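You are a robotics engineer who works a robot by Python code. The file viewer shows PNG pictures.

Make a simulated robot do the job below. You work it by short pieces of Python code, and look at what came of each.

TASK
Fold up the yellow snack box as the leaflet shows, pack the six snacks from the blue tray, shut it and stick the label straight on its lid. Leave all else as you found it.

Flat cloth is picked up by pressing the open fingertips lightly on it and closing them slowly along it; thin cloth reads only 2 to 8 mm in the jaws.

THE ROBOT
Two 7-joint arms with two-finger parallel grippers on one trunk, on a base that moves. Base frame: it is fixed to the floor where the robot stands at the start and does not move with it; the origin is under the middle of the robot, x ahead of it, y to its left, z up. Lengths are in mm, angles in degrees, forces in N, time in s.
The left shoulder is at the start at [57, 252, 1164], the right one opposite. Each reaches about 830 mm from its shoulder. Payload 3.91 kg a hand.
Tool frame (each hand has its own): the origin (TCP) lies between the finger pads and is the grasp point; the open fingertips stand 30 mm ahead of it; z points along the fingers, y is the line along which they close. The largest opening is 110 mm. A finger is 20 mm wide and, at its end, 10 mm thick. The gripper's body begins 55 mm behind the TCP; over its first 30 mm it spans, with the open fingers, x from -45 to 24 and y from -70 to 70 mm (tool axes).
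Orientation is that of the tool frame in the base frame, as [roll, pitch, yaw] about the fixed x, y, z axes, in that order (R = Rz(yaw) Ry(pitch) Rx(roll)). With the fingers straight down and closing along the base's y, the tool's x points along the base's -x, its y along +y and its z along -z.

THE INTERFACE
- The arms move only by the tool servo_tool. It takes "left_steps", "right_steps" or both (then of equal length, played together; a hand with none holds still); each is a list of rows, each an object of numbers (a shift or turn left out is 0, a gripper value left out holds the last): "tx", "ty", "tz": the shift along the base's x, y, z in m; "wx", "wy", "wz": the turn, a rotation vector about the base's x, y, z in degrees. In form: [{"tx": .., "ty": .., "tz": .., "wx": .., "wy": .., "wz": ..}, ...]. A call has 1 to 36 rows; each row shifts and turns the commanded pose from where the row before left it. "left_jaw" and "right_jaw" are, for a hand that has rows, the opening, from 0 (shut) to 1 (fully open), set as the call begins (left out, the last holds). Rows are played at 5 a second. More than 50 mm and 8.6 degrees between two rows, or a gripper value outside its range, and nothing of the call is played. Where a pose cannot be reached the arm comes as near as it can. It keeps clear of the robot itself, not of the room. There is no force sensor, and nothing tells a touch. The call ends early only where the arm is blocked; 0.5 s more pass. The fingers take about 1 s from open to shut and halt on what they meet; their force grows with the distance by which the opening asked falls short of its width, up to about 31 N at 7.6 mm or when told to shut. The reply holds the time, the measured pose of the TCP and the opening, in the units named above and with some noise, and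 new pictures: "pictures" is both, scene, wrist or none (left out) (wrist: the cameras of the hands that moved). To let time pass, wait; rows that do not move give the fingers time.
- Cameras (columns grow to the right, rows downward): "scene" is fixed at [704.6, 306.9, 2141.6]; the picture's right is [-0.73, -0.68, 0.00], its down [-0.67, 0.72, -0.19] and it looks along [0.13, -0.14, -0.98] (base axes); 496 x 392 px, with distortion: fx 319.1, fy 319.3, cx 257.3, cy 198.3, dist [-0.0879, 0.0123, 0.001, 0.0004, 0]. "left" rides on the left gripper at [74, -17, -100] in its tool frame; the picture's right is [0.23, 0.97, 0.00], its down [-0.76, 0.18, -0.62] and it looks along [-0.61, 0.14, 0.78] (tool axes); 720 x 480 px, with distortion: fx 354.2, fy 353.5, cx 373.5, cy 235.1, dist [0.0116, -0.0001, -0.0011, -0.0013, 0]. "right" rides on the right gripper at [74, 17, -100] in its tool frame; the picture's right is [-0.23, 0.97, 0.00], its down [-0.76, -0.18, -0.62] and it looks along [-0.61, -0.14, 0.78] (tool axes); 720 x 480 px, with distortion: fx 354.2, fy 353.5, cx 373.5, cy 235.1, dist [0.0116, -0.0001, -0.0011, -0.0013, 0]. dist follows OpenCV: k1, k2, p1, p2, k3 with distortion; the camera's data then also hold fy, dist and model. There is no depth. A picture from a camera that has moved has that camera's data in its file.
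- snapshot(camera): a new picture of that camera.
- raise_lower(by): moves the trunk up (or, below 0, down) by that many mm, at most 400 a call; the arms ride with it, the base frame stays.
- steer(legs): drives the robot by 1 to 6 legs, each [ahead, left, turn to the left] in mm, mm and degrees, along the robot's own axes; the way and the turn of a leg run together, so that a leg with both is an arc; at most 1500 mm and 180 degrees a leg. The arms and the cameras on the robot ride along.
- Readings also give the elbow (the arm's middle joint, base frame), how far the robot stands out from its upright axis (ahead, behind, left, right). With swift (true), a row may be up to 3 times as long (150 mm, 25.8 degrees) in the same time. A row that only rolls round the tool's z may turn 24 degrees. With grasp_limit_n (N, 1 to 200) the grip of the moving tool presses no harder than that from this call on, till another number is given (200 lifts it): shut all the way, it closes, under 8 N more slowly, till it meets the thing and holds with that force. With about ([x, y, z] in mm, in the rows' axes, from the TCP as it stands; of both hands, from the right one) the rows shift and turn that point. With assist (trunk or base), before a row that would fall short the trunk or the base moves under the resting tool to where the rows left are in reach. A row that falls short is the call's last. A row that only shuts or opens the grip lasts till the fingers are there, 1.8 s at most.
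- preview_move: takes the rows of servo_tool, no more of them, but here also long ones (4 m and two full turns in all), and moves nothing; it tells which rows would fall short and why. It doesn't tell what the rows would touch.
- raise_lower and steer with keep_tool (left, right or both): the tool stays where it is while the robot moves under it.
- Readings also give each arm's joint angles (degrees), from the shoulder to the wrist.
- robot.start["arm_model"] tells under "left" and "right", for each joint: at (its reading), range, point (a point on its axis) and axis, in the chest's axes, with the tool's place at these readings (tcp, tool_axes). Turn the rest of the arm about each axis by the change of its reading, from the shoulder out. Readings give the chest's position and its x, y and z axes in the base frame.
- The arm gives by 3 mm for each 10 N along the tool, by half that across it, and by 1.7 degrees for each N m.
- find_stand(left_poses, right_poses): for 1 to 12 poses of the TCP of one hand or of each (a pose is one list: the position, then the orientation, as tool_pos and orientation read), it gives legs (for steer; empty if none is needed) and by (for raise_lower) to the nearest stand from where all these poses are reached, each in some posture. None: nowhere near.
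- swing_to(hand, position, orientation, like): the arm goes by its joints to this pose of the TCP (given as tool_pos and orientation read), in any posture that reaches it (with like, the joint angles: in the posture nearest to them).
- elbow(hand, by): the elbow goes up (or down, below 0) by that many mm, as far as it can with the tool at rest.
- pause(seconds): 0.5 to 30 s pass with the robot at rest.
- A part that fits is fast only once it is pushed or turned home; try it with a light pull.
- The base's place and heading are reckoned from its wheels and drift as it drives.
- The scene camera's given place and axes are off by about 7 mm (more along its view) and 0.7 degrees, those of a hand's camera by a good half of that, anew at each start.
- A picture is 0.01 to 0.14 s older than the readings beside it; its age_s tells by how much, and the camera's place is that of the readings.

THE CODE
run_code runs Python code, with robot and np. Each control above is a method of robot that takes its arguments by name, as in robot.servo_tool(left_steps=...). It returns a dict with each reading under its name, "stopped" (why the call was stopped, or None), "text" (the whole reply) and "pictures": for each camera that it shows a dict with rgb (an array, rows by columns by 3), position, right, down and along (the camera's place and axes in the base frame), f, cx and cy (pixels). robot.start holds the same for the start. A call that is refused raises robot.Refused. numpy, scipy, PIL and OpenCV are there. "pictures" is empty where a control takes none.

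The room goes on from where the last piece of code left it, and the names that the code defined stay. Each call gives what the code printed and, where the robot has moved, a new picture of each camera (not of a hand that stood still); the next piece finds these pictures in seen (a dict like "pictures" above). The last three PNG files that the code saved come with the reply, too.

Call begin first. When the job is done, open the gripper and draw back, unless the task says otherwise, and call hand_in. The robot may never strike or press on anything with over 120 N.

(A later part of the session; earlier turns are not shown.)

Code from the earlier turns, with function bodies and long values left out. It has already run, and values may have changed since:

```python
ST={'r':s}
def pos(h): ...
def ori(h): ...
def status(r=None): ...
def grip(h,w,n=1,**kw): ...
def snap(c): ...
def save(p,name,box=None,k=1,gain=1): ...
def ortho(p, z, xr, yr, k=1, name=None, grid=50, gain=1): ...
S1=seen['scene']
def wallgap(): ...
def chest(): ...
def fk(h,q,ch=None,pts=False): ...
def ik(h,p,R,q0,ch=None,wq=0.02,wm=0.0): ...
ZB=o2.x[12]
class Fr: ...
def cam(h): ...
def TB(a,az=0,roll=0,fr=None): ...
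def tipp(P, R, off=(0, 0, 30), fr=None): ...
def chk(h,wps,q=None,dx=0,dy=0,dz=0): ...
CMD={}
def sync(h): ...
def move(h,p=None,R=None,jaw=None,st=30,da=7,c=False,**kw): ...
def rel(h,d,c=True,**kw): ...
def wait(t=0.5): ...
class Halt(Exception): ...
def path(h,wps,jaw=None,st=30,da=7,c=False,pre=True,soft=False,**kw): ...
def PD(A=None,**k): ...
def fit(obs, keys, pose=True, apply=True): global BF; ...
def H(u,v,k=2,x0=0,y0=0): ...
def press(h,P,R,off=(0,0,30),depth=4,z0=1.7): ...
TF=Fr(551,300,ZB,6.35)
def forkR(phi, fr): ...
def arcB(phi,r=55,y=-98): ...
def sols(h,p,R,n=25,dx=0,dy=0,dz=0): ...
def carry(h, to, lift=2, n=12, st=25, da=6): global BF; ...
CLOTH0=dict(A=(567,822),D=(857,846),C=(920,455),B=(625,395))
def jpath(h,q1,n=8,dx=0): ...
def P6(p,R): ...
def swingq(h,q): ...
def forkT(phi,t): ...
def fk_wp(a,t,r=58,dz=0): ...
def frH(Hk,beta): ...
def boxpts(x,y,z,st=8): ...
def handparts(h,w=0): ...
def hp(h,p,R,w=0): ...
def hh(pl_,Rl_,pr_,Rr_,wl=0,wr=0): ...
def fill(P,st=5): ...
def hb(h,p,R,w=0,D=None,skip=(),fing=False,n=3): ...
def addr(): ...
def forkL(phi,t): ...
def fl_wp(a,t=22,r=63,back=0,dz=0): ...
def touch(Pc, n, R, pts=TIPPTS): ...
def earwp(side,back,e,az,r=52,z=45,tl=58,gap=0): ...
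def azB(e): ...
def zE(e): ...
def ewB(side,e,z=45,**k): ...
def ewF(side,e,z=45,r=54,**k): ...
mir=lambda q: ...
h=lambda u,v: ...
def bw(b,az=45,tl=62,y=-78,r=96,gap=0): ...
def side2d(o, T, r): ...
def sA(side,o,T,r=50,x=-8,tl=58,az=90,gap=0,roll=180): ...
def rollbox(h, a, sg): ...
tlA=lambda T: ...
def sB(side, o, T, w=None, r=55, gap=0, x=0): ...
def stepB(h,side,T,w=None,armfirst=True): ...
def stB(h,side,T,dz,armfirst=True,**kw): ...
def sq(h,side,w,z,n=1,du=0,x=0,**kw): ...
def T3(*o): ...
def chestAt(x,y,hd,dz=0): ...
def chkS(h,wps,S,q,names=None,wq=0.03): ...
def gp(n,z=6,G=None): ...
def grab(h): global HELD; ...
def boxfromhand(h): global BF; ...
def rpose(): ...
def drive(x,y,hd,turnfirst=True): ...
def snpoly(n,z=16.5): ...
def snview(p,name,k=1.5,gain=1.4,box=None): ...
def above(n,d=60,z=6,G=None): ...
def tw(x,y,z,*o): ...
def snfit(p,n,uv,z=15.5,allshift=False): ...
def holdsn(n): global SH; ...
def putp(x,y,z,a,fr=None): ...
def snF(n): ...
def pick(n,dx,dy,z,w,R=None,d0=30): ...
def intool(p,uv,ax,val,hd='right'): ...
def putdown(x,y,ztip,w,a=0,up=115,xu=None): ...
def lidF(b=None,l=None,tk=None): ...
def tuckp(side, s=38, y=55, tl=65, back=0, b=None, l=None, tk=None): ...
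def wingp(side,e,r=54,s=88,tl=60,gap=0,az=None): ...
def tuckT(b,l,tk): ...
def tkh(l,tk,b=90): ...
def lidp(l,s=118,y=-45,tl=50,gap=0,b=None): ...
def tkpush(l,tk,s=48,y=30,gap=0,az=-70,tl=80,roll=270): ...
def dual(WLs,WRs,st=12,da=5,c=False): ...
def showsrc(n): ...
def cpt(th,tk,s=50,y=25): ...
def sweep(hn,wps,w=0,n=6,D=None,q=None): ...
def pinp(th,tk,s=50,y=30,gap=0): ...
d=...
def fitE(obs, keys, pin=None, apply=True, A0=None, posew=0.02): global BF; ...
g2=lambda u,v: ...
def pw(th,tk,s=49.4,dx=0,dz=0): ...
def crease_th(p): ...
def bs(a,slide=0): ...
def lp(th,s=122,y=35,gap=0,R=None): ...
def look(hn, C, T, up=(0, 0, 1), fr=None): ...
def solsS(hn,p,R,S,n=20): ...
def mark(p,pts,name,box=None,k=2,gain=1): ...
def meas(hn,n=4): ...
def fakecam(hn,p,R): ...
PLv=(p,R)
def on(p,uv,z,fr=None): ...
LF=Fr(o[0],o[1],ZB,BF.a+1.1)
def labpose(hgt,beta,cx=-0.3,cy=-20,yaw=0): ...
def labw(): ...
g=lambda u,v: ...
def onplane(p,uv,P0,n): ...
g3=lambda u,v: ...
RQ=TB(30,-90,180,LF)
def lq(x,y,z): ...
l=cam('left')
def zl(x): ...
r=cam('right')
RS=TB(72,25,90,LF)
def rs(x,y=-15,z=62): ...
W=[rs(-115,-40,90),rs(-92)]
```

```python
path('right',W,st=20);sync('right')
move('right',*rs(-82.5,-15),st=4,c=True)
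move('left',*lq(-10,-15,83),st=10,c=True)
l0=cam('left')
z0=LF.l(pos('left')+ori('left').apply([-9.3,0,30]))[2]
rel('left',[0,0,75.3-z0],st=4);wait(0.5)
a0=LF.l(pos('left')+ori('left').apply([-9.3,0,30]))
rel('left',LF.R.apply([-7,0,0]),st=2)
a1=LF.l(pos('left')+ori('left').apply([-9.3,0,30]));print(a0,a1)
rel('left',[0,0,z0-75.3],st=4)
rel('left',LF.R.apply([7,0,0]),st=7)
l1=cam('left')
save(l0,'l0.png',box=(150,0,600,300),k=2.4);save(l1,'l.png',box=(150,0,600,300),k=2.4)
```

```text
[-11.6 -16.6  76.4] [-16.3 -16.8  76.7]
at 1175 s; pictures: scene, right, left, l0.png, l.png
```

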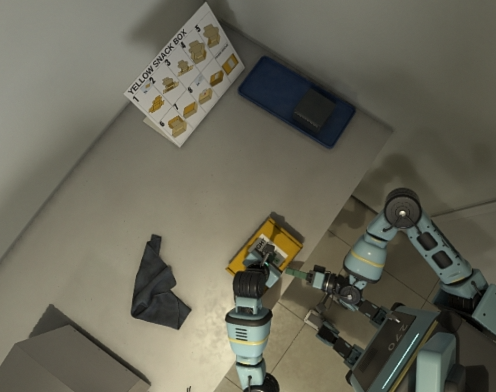

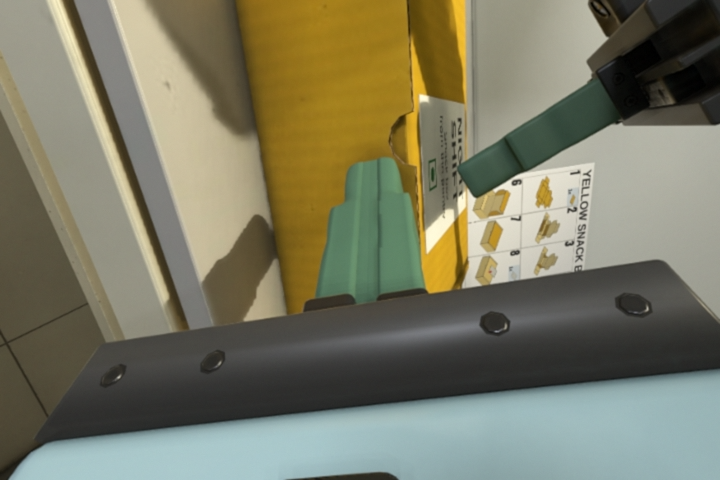

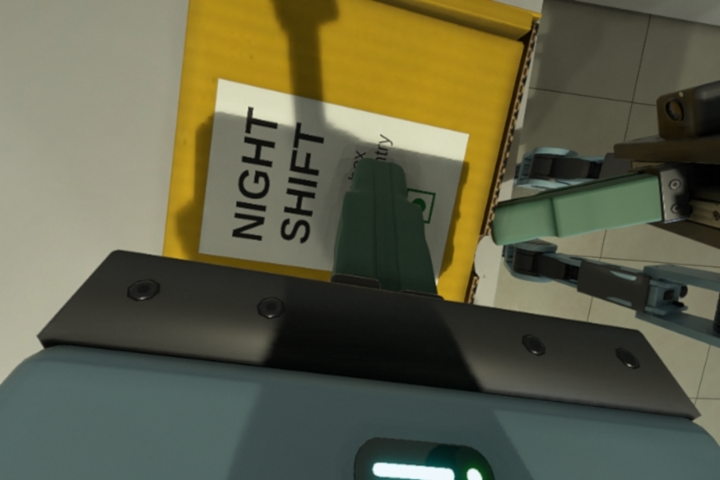

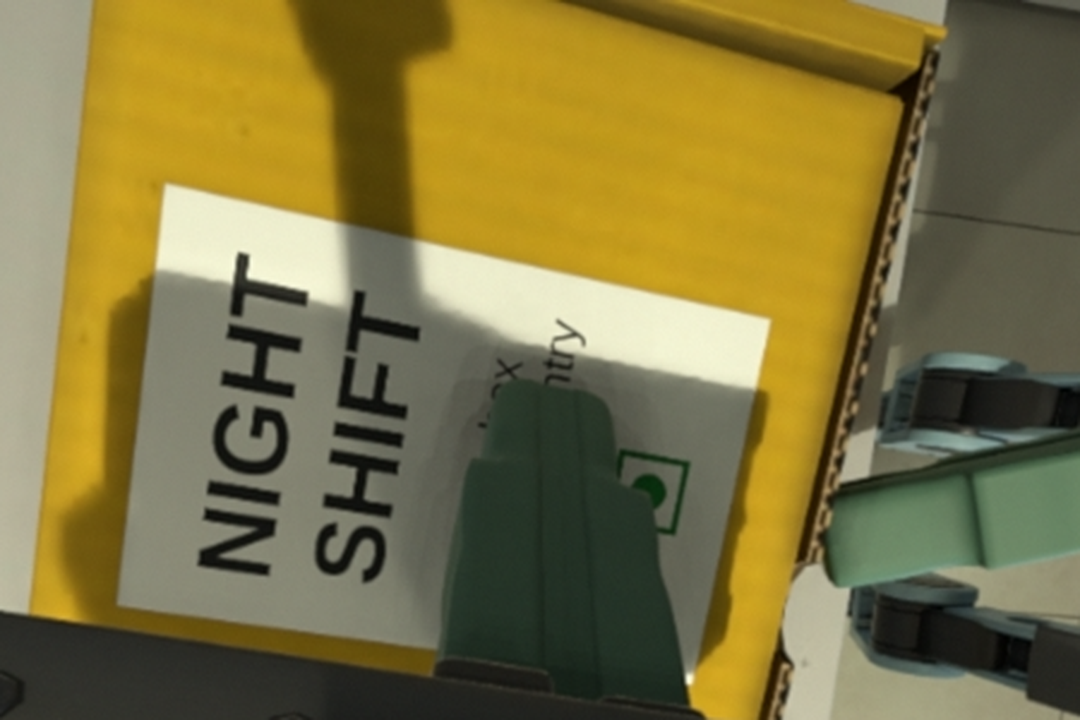

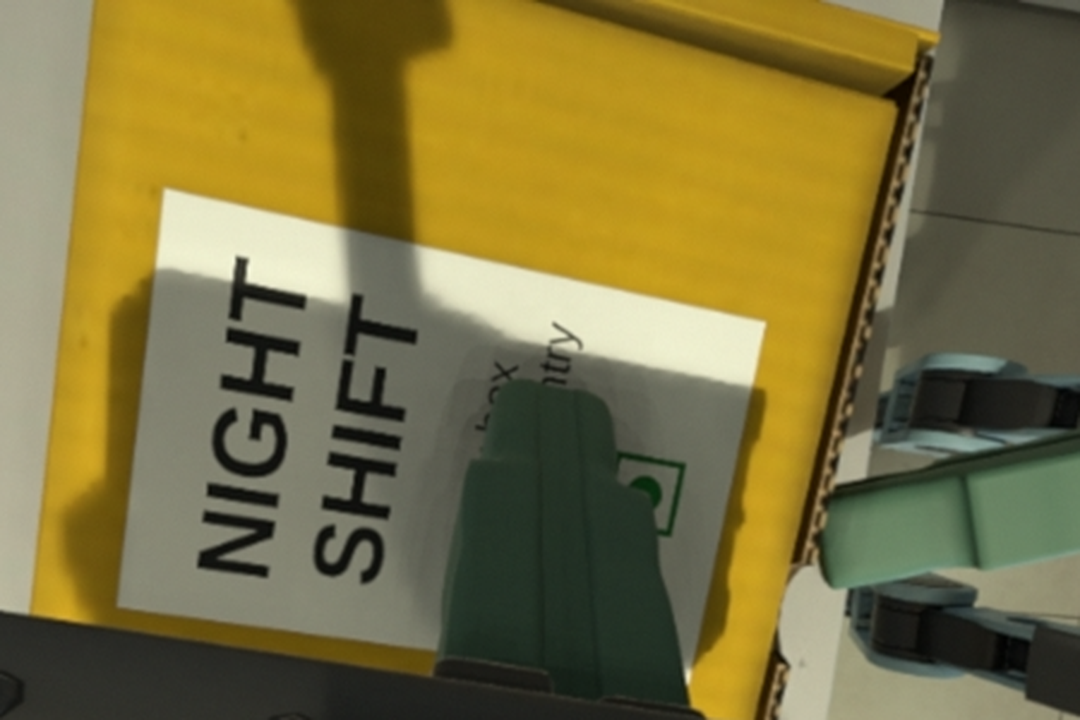

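```python
rel('right',LF.R.apply([-25,-10,10]),st=10)
path('right',[(TF.w([-20,-300,230]),TB(65,5,90,TF))],st=35)
rel('left',[0,0,35],st=15)
grip('left',80)
def lpush(y,z=35): return (tipp([-1,y,z],RQ,(9.3,0,30),LF),RQ)
W=[lpush(140,125),lpush(135,35)]
sweep('left',W,80,3)
d=TF.R.apply([15,-150,0]);pe=lpush(116)[0]+d
chk('left',W+[(pe,RQ)]);print(hh(pe,RQ,pos('right'),ori('right'),80,0));status()
```

```text
Traceback (most recent call last):
  File "code245", line 3, in <module>
    path('right',[(TF.w([-20,-300,230]),TB(65,5,90,TF))],st=35)
    ~~~~^^^^^^^^^^^^^^^^^^^^^^^^^^^^^^^^^^^^^^^^^^^^^^^^^^^^^^^
  File "code22", line 7, in path
    CMD[h]=old;raise Halt('preview: '+t)
               ^^^^^^^^^^^^^^^^^^^^^^^^^
Halt: preview: right hand would fall short: row 4, 5, 6, 7, 8, 9 (row 4: joint 4 at its end (1 is at the shoulder); short by 34.0 mm and 2.0 degrees; the last pose is in reach with the trunk moved by -150.0 mm; with assist the robot looks for a place from which the rows are in reach)
at 1176 s; pictures: scene, right
```

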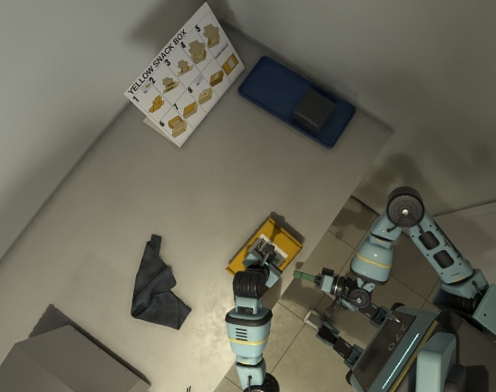

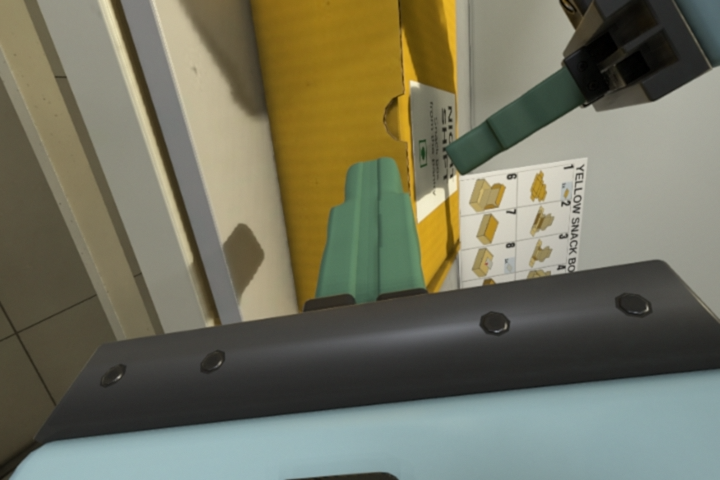

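```python
W=[(pos('right')+TF.R.apply([10,-30,90]),TB(62,20,90,TF)),(TF.w([110,-200,230]),TB(55,5,90,TF)),(TF.w([120,-340,260]),TB(55,-10,90,TF))]
sweep('right',W,0,2)
for pp,RR in W: print(hh(pos('left'),ori('left'),pp,RR,0,0))
path('right',W,st=35)
rel('left',[0,0,35],st=15)
grip('left',80)
def lpush(y,z=35): return (tipp([-1,y,z],RQ,(9.3,0,30),LF),RQ)
W=[lpush(140,125),lpush(135,35)]
sweep('left',W,80,3)
d=TF.R.apply([15,-150,0]);pe=lpush(116)[0]+d
chk('left',W+[(pe,RQ)]);print(hh(pe,RQ,pos('right'),ori('right'),80,0));status();print(wallgap())
```

```text
[ 553.  252. 1119.] [(39, 'fing', 'f'), (40, 'fing', 'l')]
[ 560.  238. 1164.] [(75, 'fing', 'f'), (77, 'fing', 'l')]
[ 621.  175. 1193.] [(99, 'fing', 'iR'), (99, 'fing', 'oR')]
[ 682.  113. 1222.] [(144, 'fing', 'oR'), (145, 'body', 'oR')]
[ 695.   44. 1237.] [(191, 'body', 'oR'), (194, 'body', 'f')]
[ 708.  -25. 1252.] [(243, 'body', 'oR'), (247, 'body', 'f')]
r [ 131.   28. -123.  137.   29.  -66. -156.] err 0.2 0.0 elbow [ 446. -101. 1408.] wrist [ 409.  163. 1253.]
r [ 152.   33. -144.  119.   54.  -41. -171.] err 0.3 0.1 elbow [ 374. -142. 1475.] wrist [ 530.   83. 1331.]
r [ 154.   46. -146.  118.   50.  -53. -171.] err 21.1 6.1 elbow [ 349. -208. 1440.] wrist [ 542.    8. 1336.]
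(43, 'body', 'fing')
(90, 'cam', 'cam')
(182, 'cam', 'cam')
Traceback (most recent call last):
  File "code246", line 5, in <module>
    path('right',W,st=35)
    ~~~~^^^^^^^^^^^^^^^^^
  File "code22", line 7, in path
    CMD[h]=old;raise Halt('preview: '+t)
               ^^^^^^^^^^^^^^^^^^^^^^^^^
Halt: preview: right hand would fall short: row 11, 12, 13, 14 (row 11: joint 3, 7 at its end (1 is at the shoulder); short by 20.0 mm and 2.0 degrees; another posture of the arm reaches the last pose; with assist the robot looks for a place from which the rows are in reach)
at 1176 s; pictures: scene
```

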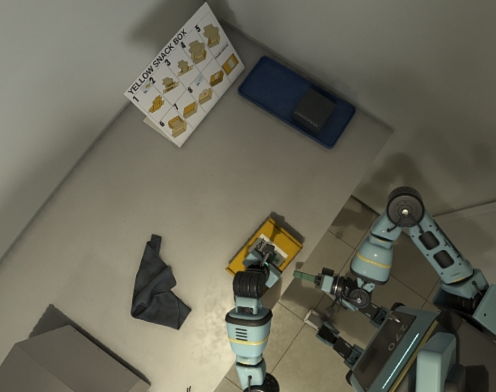

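```python
W=[(pos('right')+TF.R.apply([10,-30,90]),TB(74,20,90,TF)),(TF.w([130,-200,220]),TB(78,0,90,TF)),(TF.w([150,-330,250]),TB(78,-20,90,TF))]
sweep('right',W,0,1)
path('right',W,st=35)
rel('left',[0,0,35],st=15)
grip('left',80)
def lpush(y,z=35): return (tipp([-1,y,z],RQ,(9.3,0,30),LF),RQ)
W=[lpush(140,125),lpush(135,35)]
sweep('left',W,80,3)
d=TF.R.apply([15,-150,0]);pe=lpush(116)[0]+d
chk('left',W+[(pe,RQ)]);print(hh(pe,RQ,pos('right'),ori('right'),80,0));status();print(wallgap())
```

```text
[ 560.  238. 1164.] [(79, 'fing', 'f'), (81, 'fing', 'l')]
[ 702.  116. 1212.] [(104, 'body', 'oR'), (108, 'body', 'iR')]
[ 737.  -11. 1242.] [(196, 'body', 'oR'), (200, 'body', 'f')]
r [ 124.   28. -124.  139.   11.  -77. -151.] err 0.2 0.0 elbow [ 462. -100. 1374.] wrist [ 396.  157. 1216.]
r [ 126.   43. -124.  122.   15.  -68. -161.] err 0.1 0.0 elbow [ 427. -179. 1361.] wrist [ 518.   95. 1252.]
r [ 127.   53. -121.  116.   21.  -75. -169.] err 0.1 0.0 elbow [ 396. -222. 1349.] wrist [ 556.   33. 1282.]
[ 667.  355. 1141.] [(41, 'fing', 'l'), (45, 'fing', 'f')]
[ 668.  413. 1140.] [(40, 'fing', 'iL'), (40, 'fing', 'l')]
[ 669.  470. 1139.] [(54, 'fing', 'oL'), (57, 'fing', 'iL')]
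[ 669.  469. 1109.] [(29, 'fing', 'oL'), (35, 'fing', 'eFL')]
[ 669.  467. 1079.] [(22, 'fing', 'oL'), (24, 'fing', 'eFL')]
[ 669.  465. 1049.] [(21, 'fing', 'oL'), (22, 'fing', 'eFL')]
l [ 96.  33. -78.  69. 110. -84. 123.] err 0.0 0.0 elbow [ 387.  689. 1253.] wrist [ 665.  565. 1303.]
l [ 87.  32. -77.  69. 105. -77. 120.] err 0.0 0.0 elbow [ 384.  687. 1205.] wrist [ 665.  560. 1213.]
l [ 96.  33. -78.  69. 110. -84. 123.] err 0.0 0.0 elbow [ 387.  689. 1253.] wrist [ 665.  565. 1303.]
l [ 87.  32. -77.  69. 105. -77. 120.] err 0.0 0.0 elbow [ 384.  687. 1205.] wrist [ 665.  560. 1213.]
l [ 88.   8. -77.  53.  99. -74. 127.] err 0.0 0.0 elbow [ 436.  556. 1205.] wrist [ 698.  394. 1213.]
(165, 'cam', 'cam')
left [665.8, 297.6, 1142.0] [179.7, -29.8, -87.7] w 79.6 q [93.9, 13.2, -73.1, 67.1, 99.8, -80.7, 138.9] el [432.6, 587.6, 1240.7]
right [736.0, -10.3, 1241.6] [102.2, 0.3, 76.5] w 0.0 q [132.3, 49.9, -128.6, 115.8, 22.8, -73.0, -164.3] el [393.1, -212.4, 1373.7]
stopped None base [128.6, 254.8, 6.4] chest [118.1, 250.3, 1259.9] t 1180.7
200
at 1181 s; pictures: scene, right, left
```

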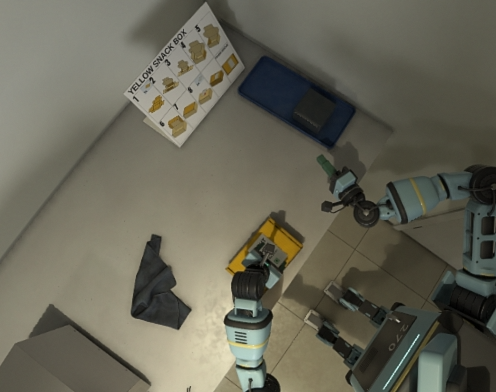

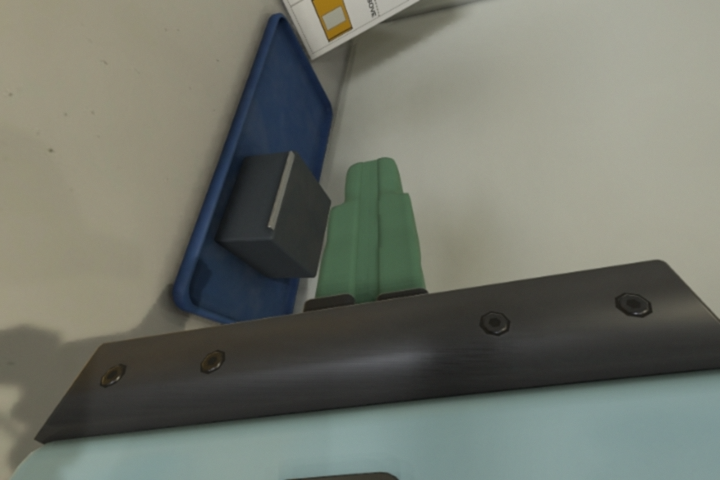

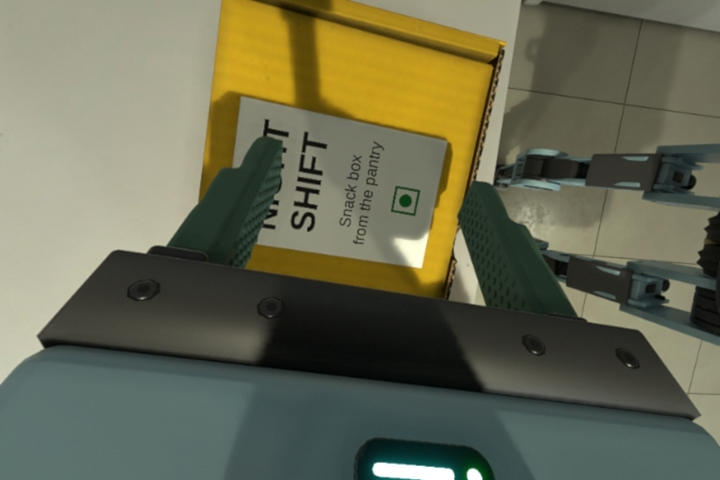

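```python
path('left',W,st=25)
path('left',[lpush(116)],st=5)
o=TF.w([148,-178,0]);LF2=Fr(o[0],o[1],ZB,TF.a+1)
RQ2=TB(30,-90,180,LF2);pe=tipp([-1,115.5,35],RQ2,(9.3,0,30),LF2)
chk('left',[(pe,RQ2)])
path('left',[(pe,RQ2)],st=9)
rel('left',LF2.R.apply([0,20,15]),st=10)
rel('left',[0,10,110],st=30)
status()
l=cam('left');save(l,'l.png',k=1.3)
```

```text
l [ 88.   7. -77.  57.  95. -72. 136.] err 0.0 0.0 elbow [ 437.  552. 1201.] wrist [ 687.  371. 1213.]
left [698.8, 307.8, 1173.6] [179.8, -30.1, -82.7] w 79.6 q [98.7, 10.4, -73.0, 57.7, 101.2, -82.2, 138.4] el [440.7, 571.2, 1264.7]
right [735.6, -10.9, 1242.0] [102.2, 0.3, 76.5] w 0.0 q [134.1, 49.6, -130.0, 116.1, 23.2, -72.8, -163.6] el [396.9, -213.3, 1374.4]
stopped None base [128.6, 254.8, 6.4] chest [120.7, 250.4, 1257.7] t 1191.3
at 1192 s; pictures: scene, left, l.png
```

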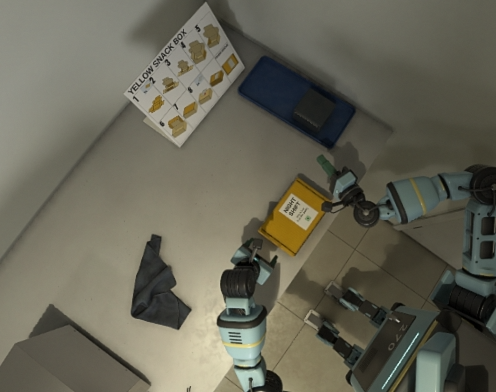

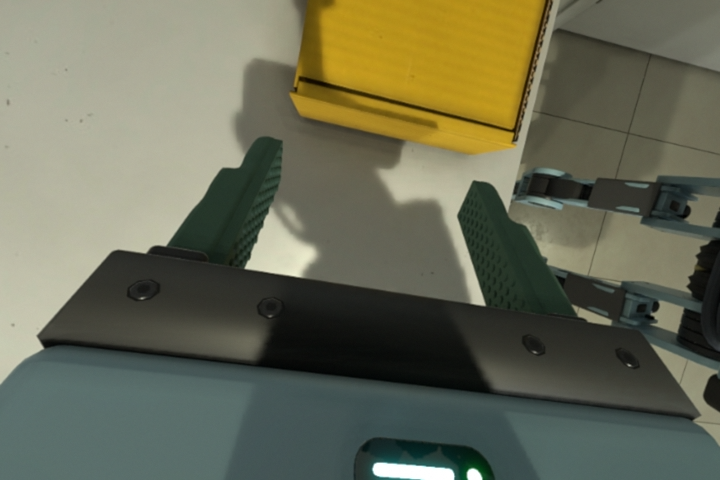

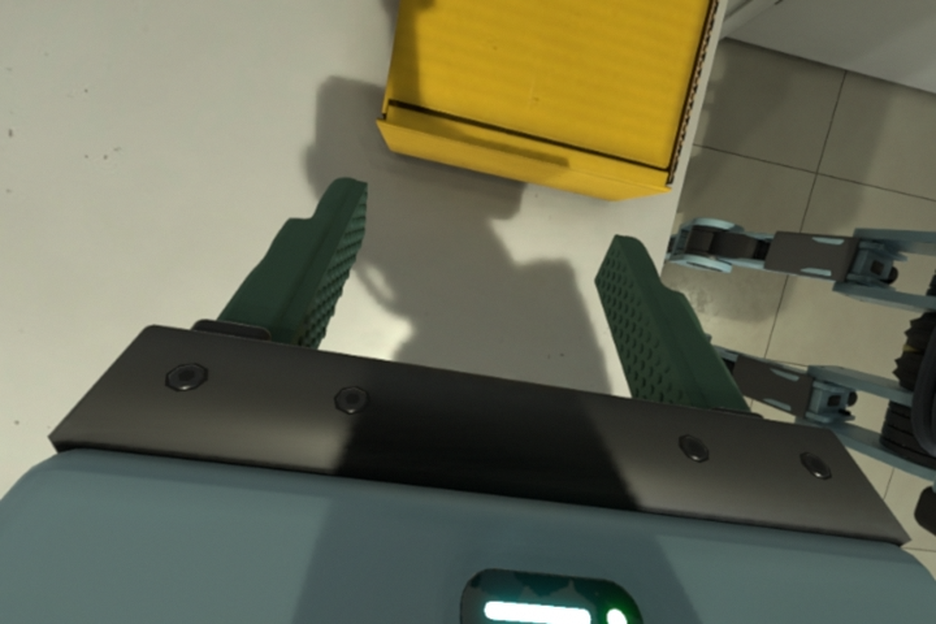

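```python
LF=LF2;BF=Fr(*(LF.w([-1.5,0,0])[:2]),ZB,LF.a)
s=snap('scene')
print(CLOTH0)
ortho(S1,990,(500,1100),(300,950),k=1.6,name='o0.png',grid=50,gain=1.3)
ortho(s,990,(500,1100),(300,950),k=1.6,name='o1.png',grid=50,gain=1.3)
save(S1,'s1.png',k=2)
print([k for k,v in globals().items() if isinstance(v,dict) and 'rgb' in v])
```

```text
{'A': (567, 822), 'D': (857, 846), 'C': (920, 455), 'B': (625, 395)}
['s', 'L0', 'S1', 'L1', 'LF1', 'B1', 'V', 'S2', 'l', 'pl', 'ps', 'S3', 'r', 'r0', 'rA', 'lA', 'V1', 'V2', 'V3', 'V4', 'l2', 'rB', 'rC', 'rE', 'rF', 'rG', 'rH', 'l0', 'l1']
at 1192 s; pictures: o0.png, o1.png, s1.png
```

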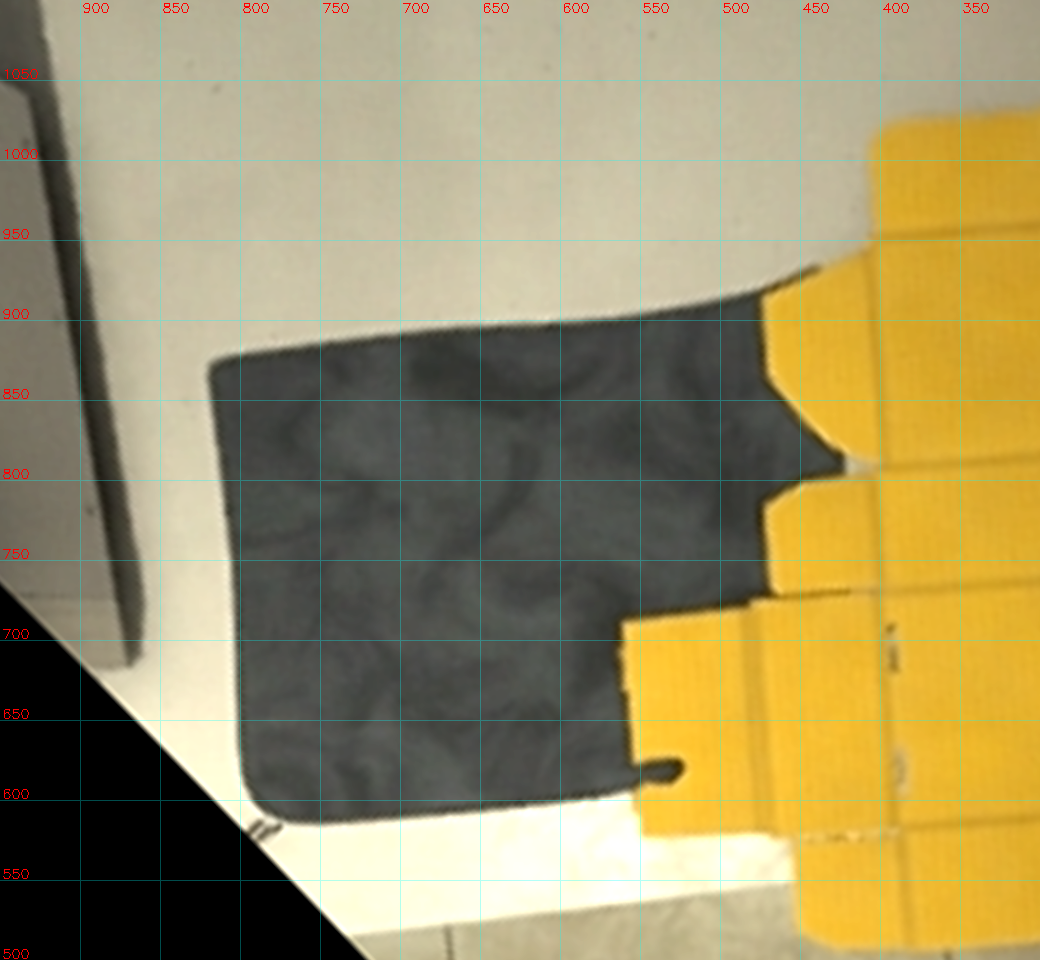

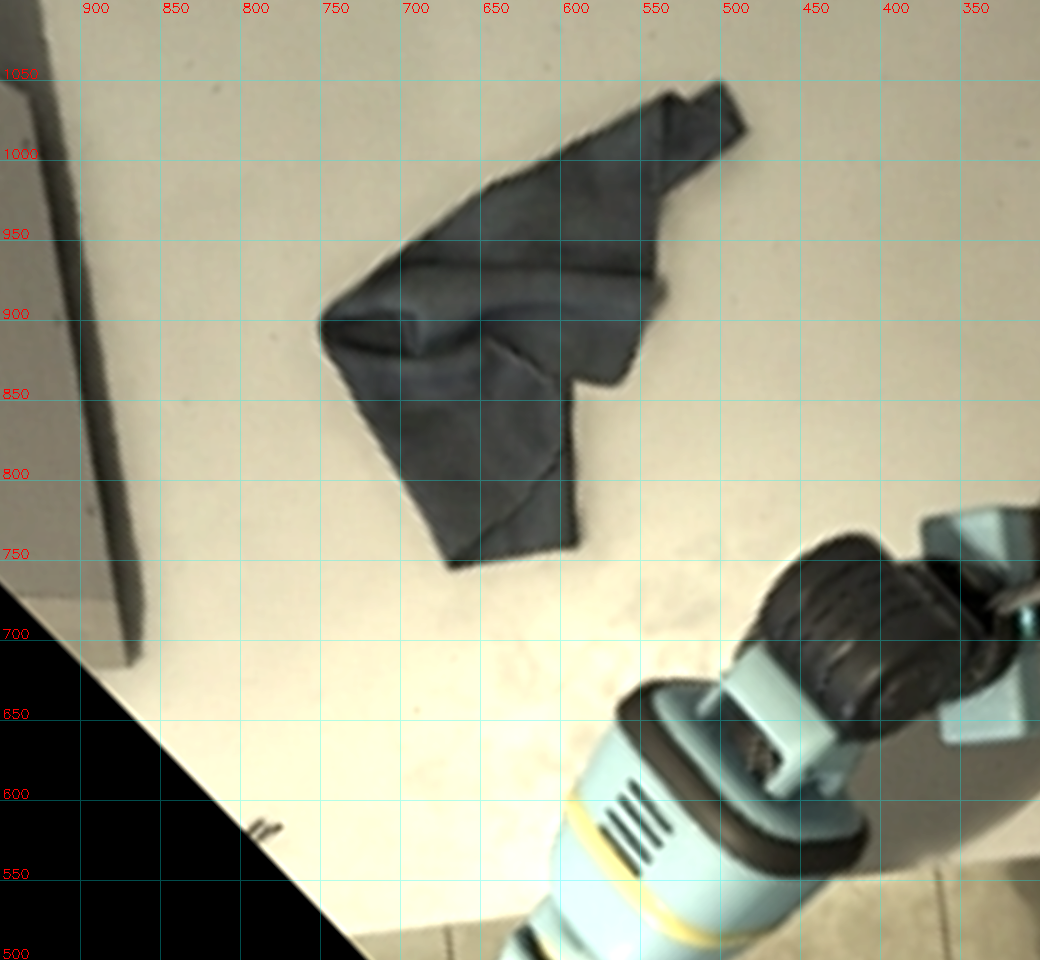

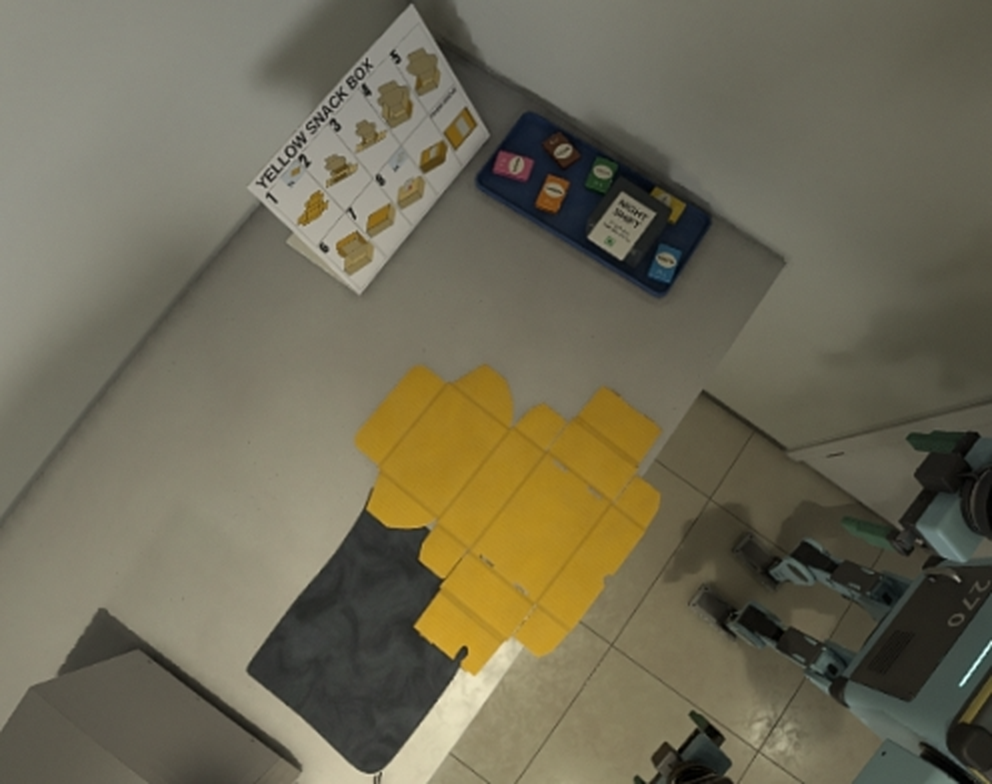

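```python
ch=chest()
pT=TF.w([130,-250,290]);RT=TB(30,-10,0,TF)
qa2,e,a=ik('right',pT,RT,np.array([125,39,-106,92,-96,93,-71.]),ch,wq=0.03,wm=6);print(qa2.round(),e,a)
qn=np.array(ST['r']['right_joint angles'])
for t in np.linspace(0,1,7):
    q=qn+(qa2-qn)*t;tt,Rt,P=fk('right',q,None,True)
    print(TF.l(tt).round(),TF.l(P[3]).round(),TF.l(P[5]).round())
print(TF.l(pos('left')))
print([l for l in ST['r']['text'].split('\n') if 'stands out' in l or 'ahead' in l])
Rl=TB(35,40,0,TF);pl_=TF.w([20,330,260])
sols('left',pl_,Rl,12)
print(ST['r']['left_joint angles'])
```

```text
[ 126.   41.  -97.   92.  -95.   86. -120.] 0.03338258572287879 0.010713933014398278
[ 150. -330.  249.] [-213. -492.  383.] [ -24. -266.  289.]
[ 178. -224.  316.] [-205. -485.  384.] [  -9. -257.  315.]
[ 155. -133.  350.] [-198. -478.  385.] [   5. -249.  343.]
[118. -86. 337.] [-191. -471.  386.] [  15. -242.  371.]
[103. -96. 299.] [-185. -464.  386.] [  24. -237.  399.]
[ 116. -158.  275.] [-179. -457.  386.] [  31. -234.  427.]
[ 130. -250.  290.] [-173. -450.  386.] [  36. -234.  454.]
[147.8  -8.6 181.1]
['stands out: [625.0, 280.0, 361.0, 569.0]']
[ 132.   56. -102.  118.   79. -101.   95.] margin 14 elbow [ 259.  782. 1365.]
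[-23. 132.  46. 118. -92.  83. -83.] margin 15 elbow [ 227.  752. 1446.]
[-24. 131.  48. 118.  88. -84.  97.] margin 16 elbow [ 229.  754. 1442.]
[98.7, 10.4, -73.0, 57.7, 101.2, -82.2, 138.4]
at 1192 s; pictures: none, as the robot has not moved
```

```python
W=[(TF.w([130,120,250]),TB(25,-40,290,TF)),(TF.w([80,300,270]),TB(40,25,0,TF))]
sweep('left',W,80,2)
```

```text
[ 683.  371. 1208.] [(149, 'fing', 'oL'), (153, 'fing', 'iL')]
[ 667.  434. 1242.] [(209, 'fing', 'oL'), (213, 'fing', 'iL')]
[ 632.  520. 1252.] [(277, 'fing', 'oL'), (283, 'fing', 'eFL')]
[ 597.  607. 1262.] [(346, 'cam', 'oL'), (351, 'cam', 'f')]
l [112.  31. -82.  85.  94. -81.  85.] err 0.0 0.0 elbow [ 385.  682. 1328.] wrist [ 600.  478. 1415.]
l [125.  52. -95. 111.  71. -93.  80.] err 0.1 0.0 elbow [ 290.  769. 1352.] wrist [ 493.  544. 1408.]
at 1192 s; pictures: none, as the robot has not moved
```

```python
path('left',W,st=40,da=8)
rr=swingq('right',qa2);print(rr['stopped']);sync('right');sync('left');status();print(wallgap())
l=cam('left');save(l,'l.png',k=1.5,gain=1.3)
```

```text
None
left [596.4, 604.1, 1264.7] [-179.7, 40.1, -148.7] w 79.6 q [115.7, 52.0, -84.0, 110.9, 66.9, -98.4, 78.2] el [300.4, 770.4, 1327.5]
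right [707.6, 66.4, 1283.8] [179.6, 30.2, 176.2] w 0.0 q [125.0, 41.2, -95.1, 91.5, -95.7, 86.6, -120.3] el [431.1, -167.0, 1373.8]
stopped None base [128.7, 254.8, 6.4] chest [120.5, 250.3, 1257.8] t 1199.8
241
at 1200 s; pictures: scene, right, left, l.png
```

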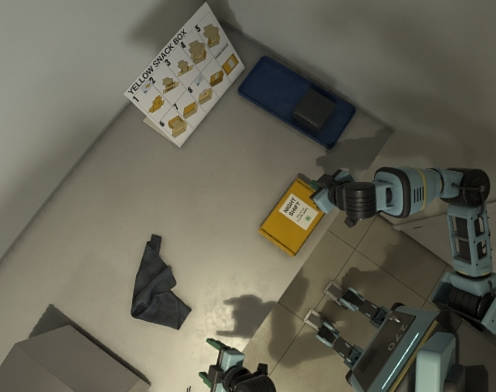

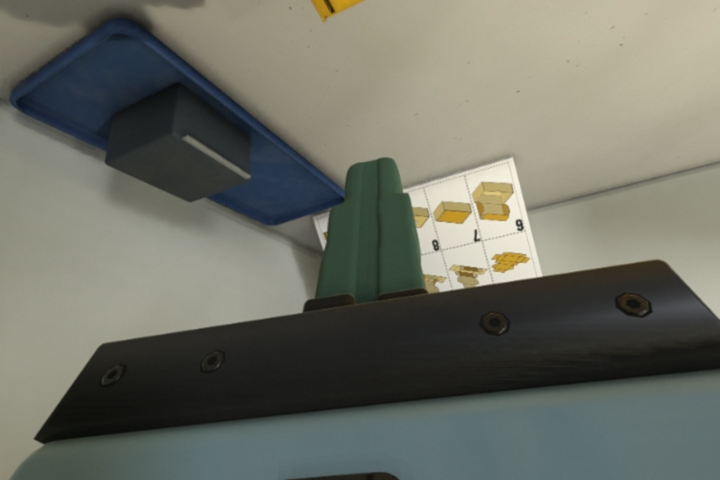

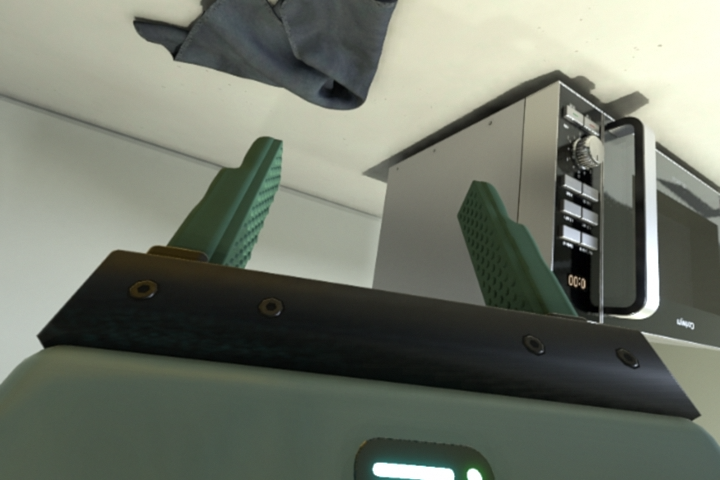

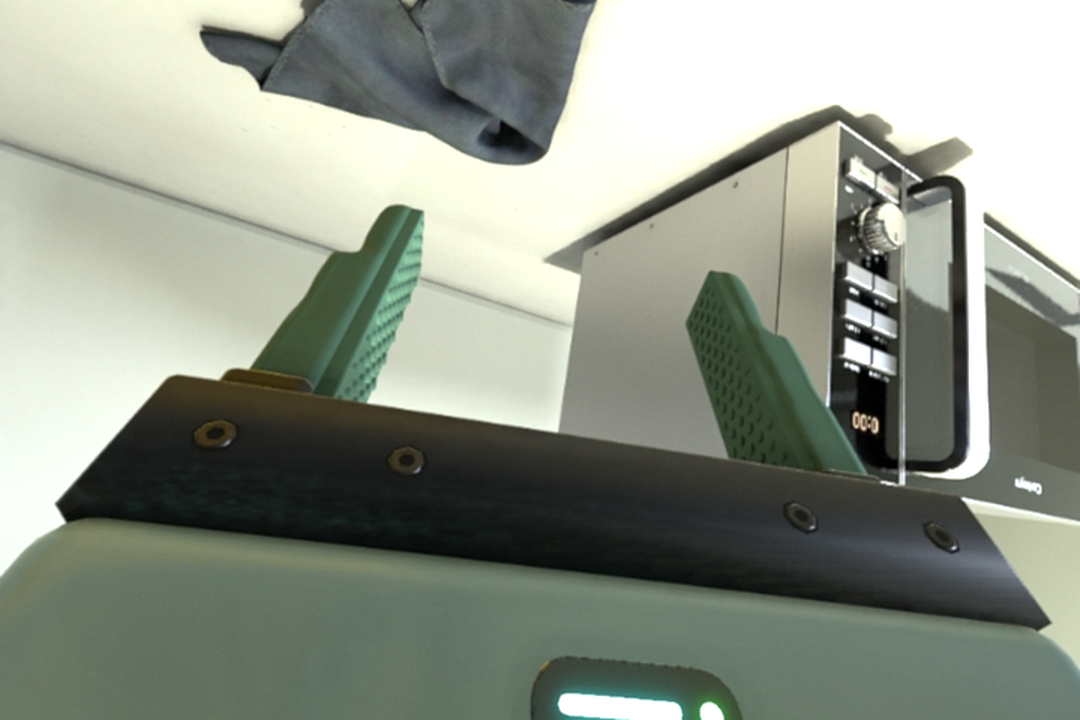

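```python
for nm,uv in [('front-right',(838,122)),('back-right',(585,250))]: print(nm,on(l,h(*uv),10,TF).round())
print('top',TF.l(onplane(l,h(900,487),TF.w(on(l,h(838,122),10,TF)),TF.R.apply([1,0,0]))).round())
W=[(TF.w([0,360,270]),TB(12,80,0,TF))]
chk('left',W)
path('left',W,st=40,da=8)
l=cam('left');save(l,'l.png',k=1.5,gain=1.3)
```

```text
front-right [180. 585.  10.]
back-right [540. 606.  10.]
top [180. 692. 280.]
l [ 136.   56. -106.  100.  103. -108.  121.] err 0.1 0.0 elbow [ 255.  779. 1376.] wrist [ 509.  618. 1448.]
at 1203 s; pictures: scene, left, l.png
```

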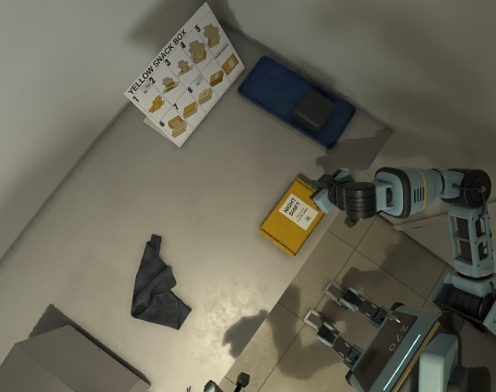

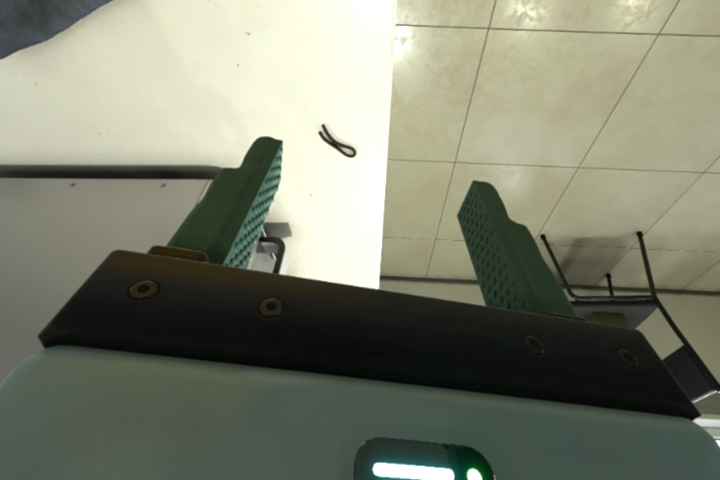

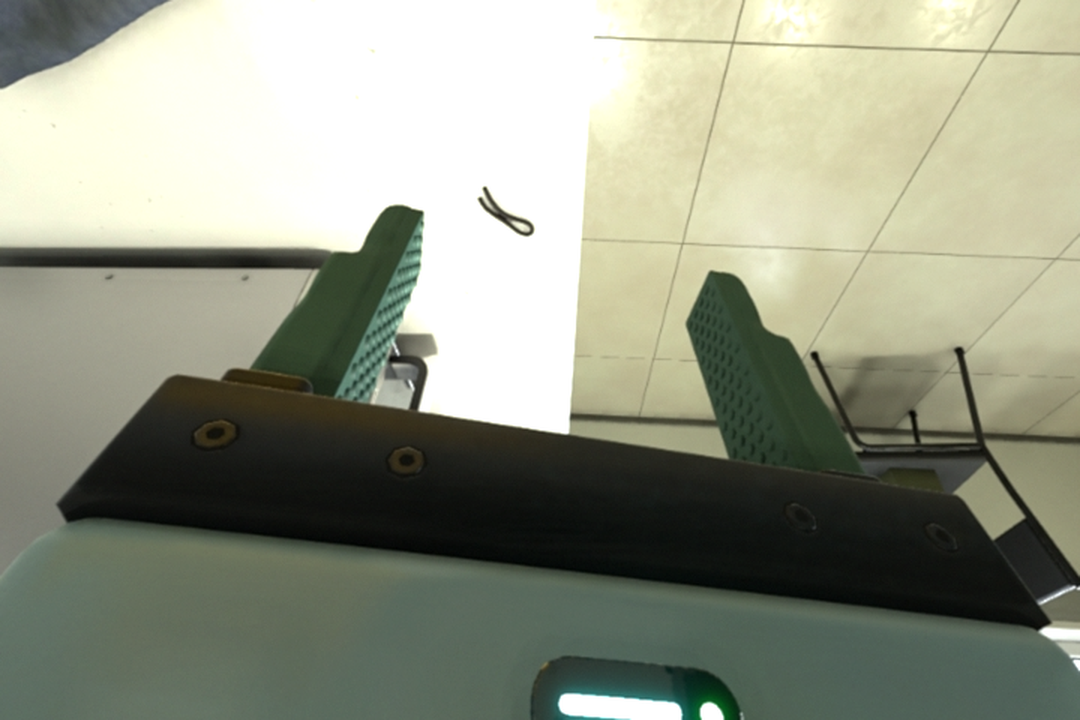

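```python
for uv in [(482,190),(530,232)]: print(on(l,h(*uv),-2,TF).round())
W=[(TF.w([70,130,260]),TB(15,0,0,TF))]
chk('left',W)
path('left',W,st=40,da=8)
drive(-300,220,0)
status()
l=cam('left');save(l,'l.png',k=1.5,gain=1.5)
```

```text
[ 68. 505.  -2.]
[ 31. 542.  -2.]
l [124.  29. -96.  92. 100. -90.  62.] err 0.0 0.0 elbow [ 366.  669. 1389.] wrist [ 557.  432. 1436.]
stopped None robot [-303.2  216.7    0.2] gap 458
left [697.5, 667.5, 1249.9] [-179.8, 14.7, -173.3] w 79.6 q [124.4, 29.9, -95.7, 92.5, 100.2, -89.4, 62.2] el [458.3, 901.3, 1386.1]
right [802.2, 295.0, 1282.4] [179.9, 30.1, 176.7] w 0.0 q [124.7, 41.1, -95.2, 91.4, -95.7, 86.5, -120.5] el [523.5, 61.1, 1375.8]
stopped None base [225.7, 481.8, 6.5] chest [212.4, 477.2, 1258.5] t 1208.5
at 1209 s; pictures: scene, right, left, l.png
```

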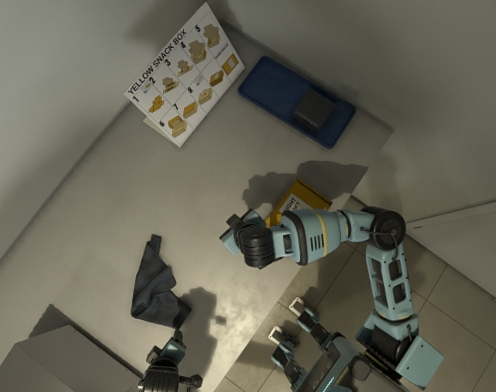

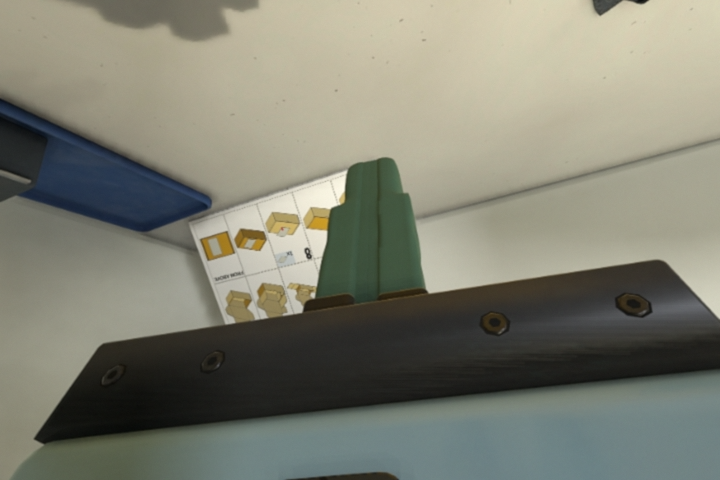

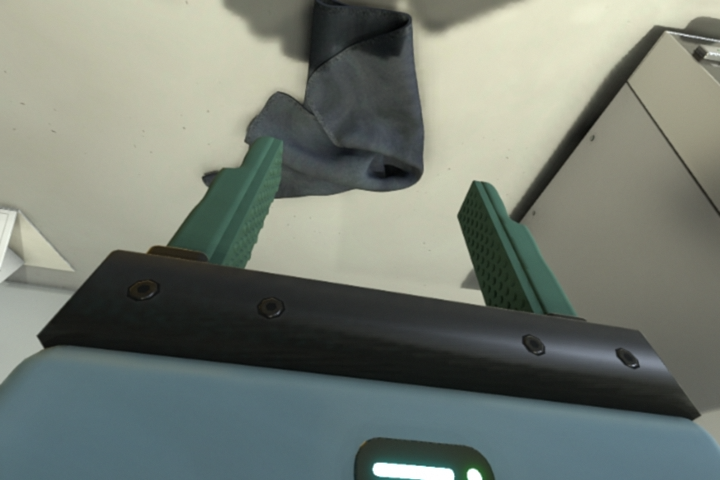

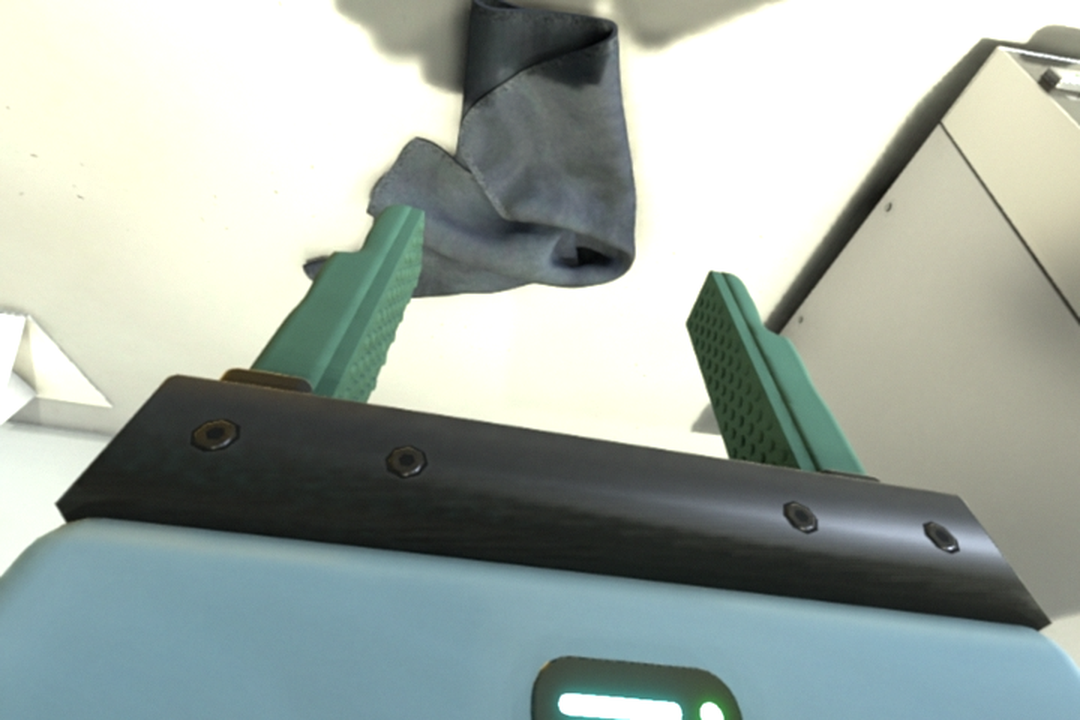

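```python
grip('left',110);grip('right',110)
WL=[(TF.w([270,345,150]),TB(5,-10,0,TF))]
WR=[(TF.w([330,130,190]),TB(15,50,0,TF))]
chk('left',WL);chk('right',WR);print(hh(*WL[0],*WR[0],110,110))
path('left',WL,st=35);l=cam('left');cL1=l;save(l,'l.png',box=(100,0,620,330),k=2.2,gain=2)
path('left',[(TF.w([150,400,220]),TB(10,-10,0,TF))],st=35)
WR=[(TF.w([340,230,160]),TB(12,50,0,TF))];chk('right',WR)
path('right',WR,st=35);r=cam('right');cR1=r;save(r,'r.png',box=(100,0,620,330),k=2.2,gain=2)
```

```text
l [109.  19. -96.  66.  97. -88.  36.] err 0.0 0.0 elbow [ 510.  847. 1315.] wrist [ 765.  674. 1332.]
r [ 107.   18.  -87.   68.  -90.   80. -171.] err 39.1 9.7 elbow [ 589.  192. 1309.] wrist [ 778.  432. 1356.]
(89, 'fing', 'fing')
r [ 106.    3.  -90.   54.  -90.   78. -171.] err 43.8 9.5 elbow [ 588.  281. 1300.] wrist [ 776.  524. 1328.]
Traceback (most recent call last):
  File "code255", line 9, in <module>
    path('right',WR,st=35);r=cam('right');cR1=r;save(r,'r.png',box=(100,0,620,330),k=2.2,gain=2)
    ~~~~^^^^^^^^^^^^^^^^^^
  File "code22", line 7, in path
    CMD[h]=old;raise Halt('preview: '+t)
               ^^^^^^^^^^^^^^^^^^^^^^^^^
Halt: preview: right hand would fall short: row 7, 8, 9 (row 7: joint 7 at its end (1 is at the shoulder); short by 4.0 mm and 1.0 degrees; the last pose is in reach with the trunk moved by -50.0 mm; with assist the robot looks for a place from which the rows are in reach)
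at 1214 s; pictures: scene, right, left, l.png
```

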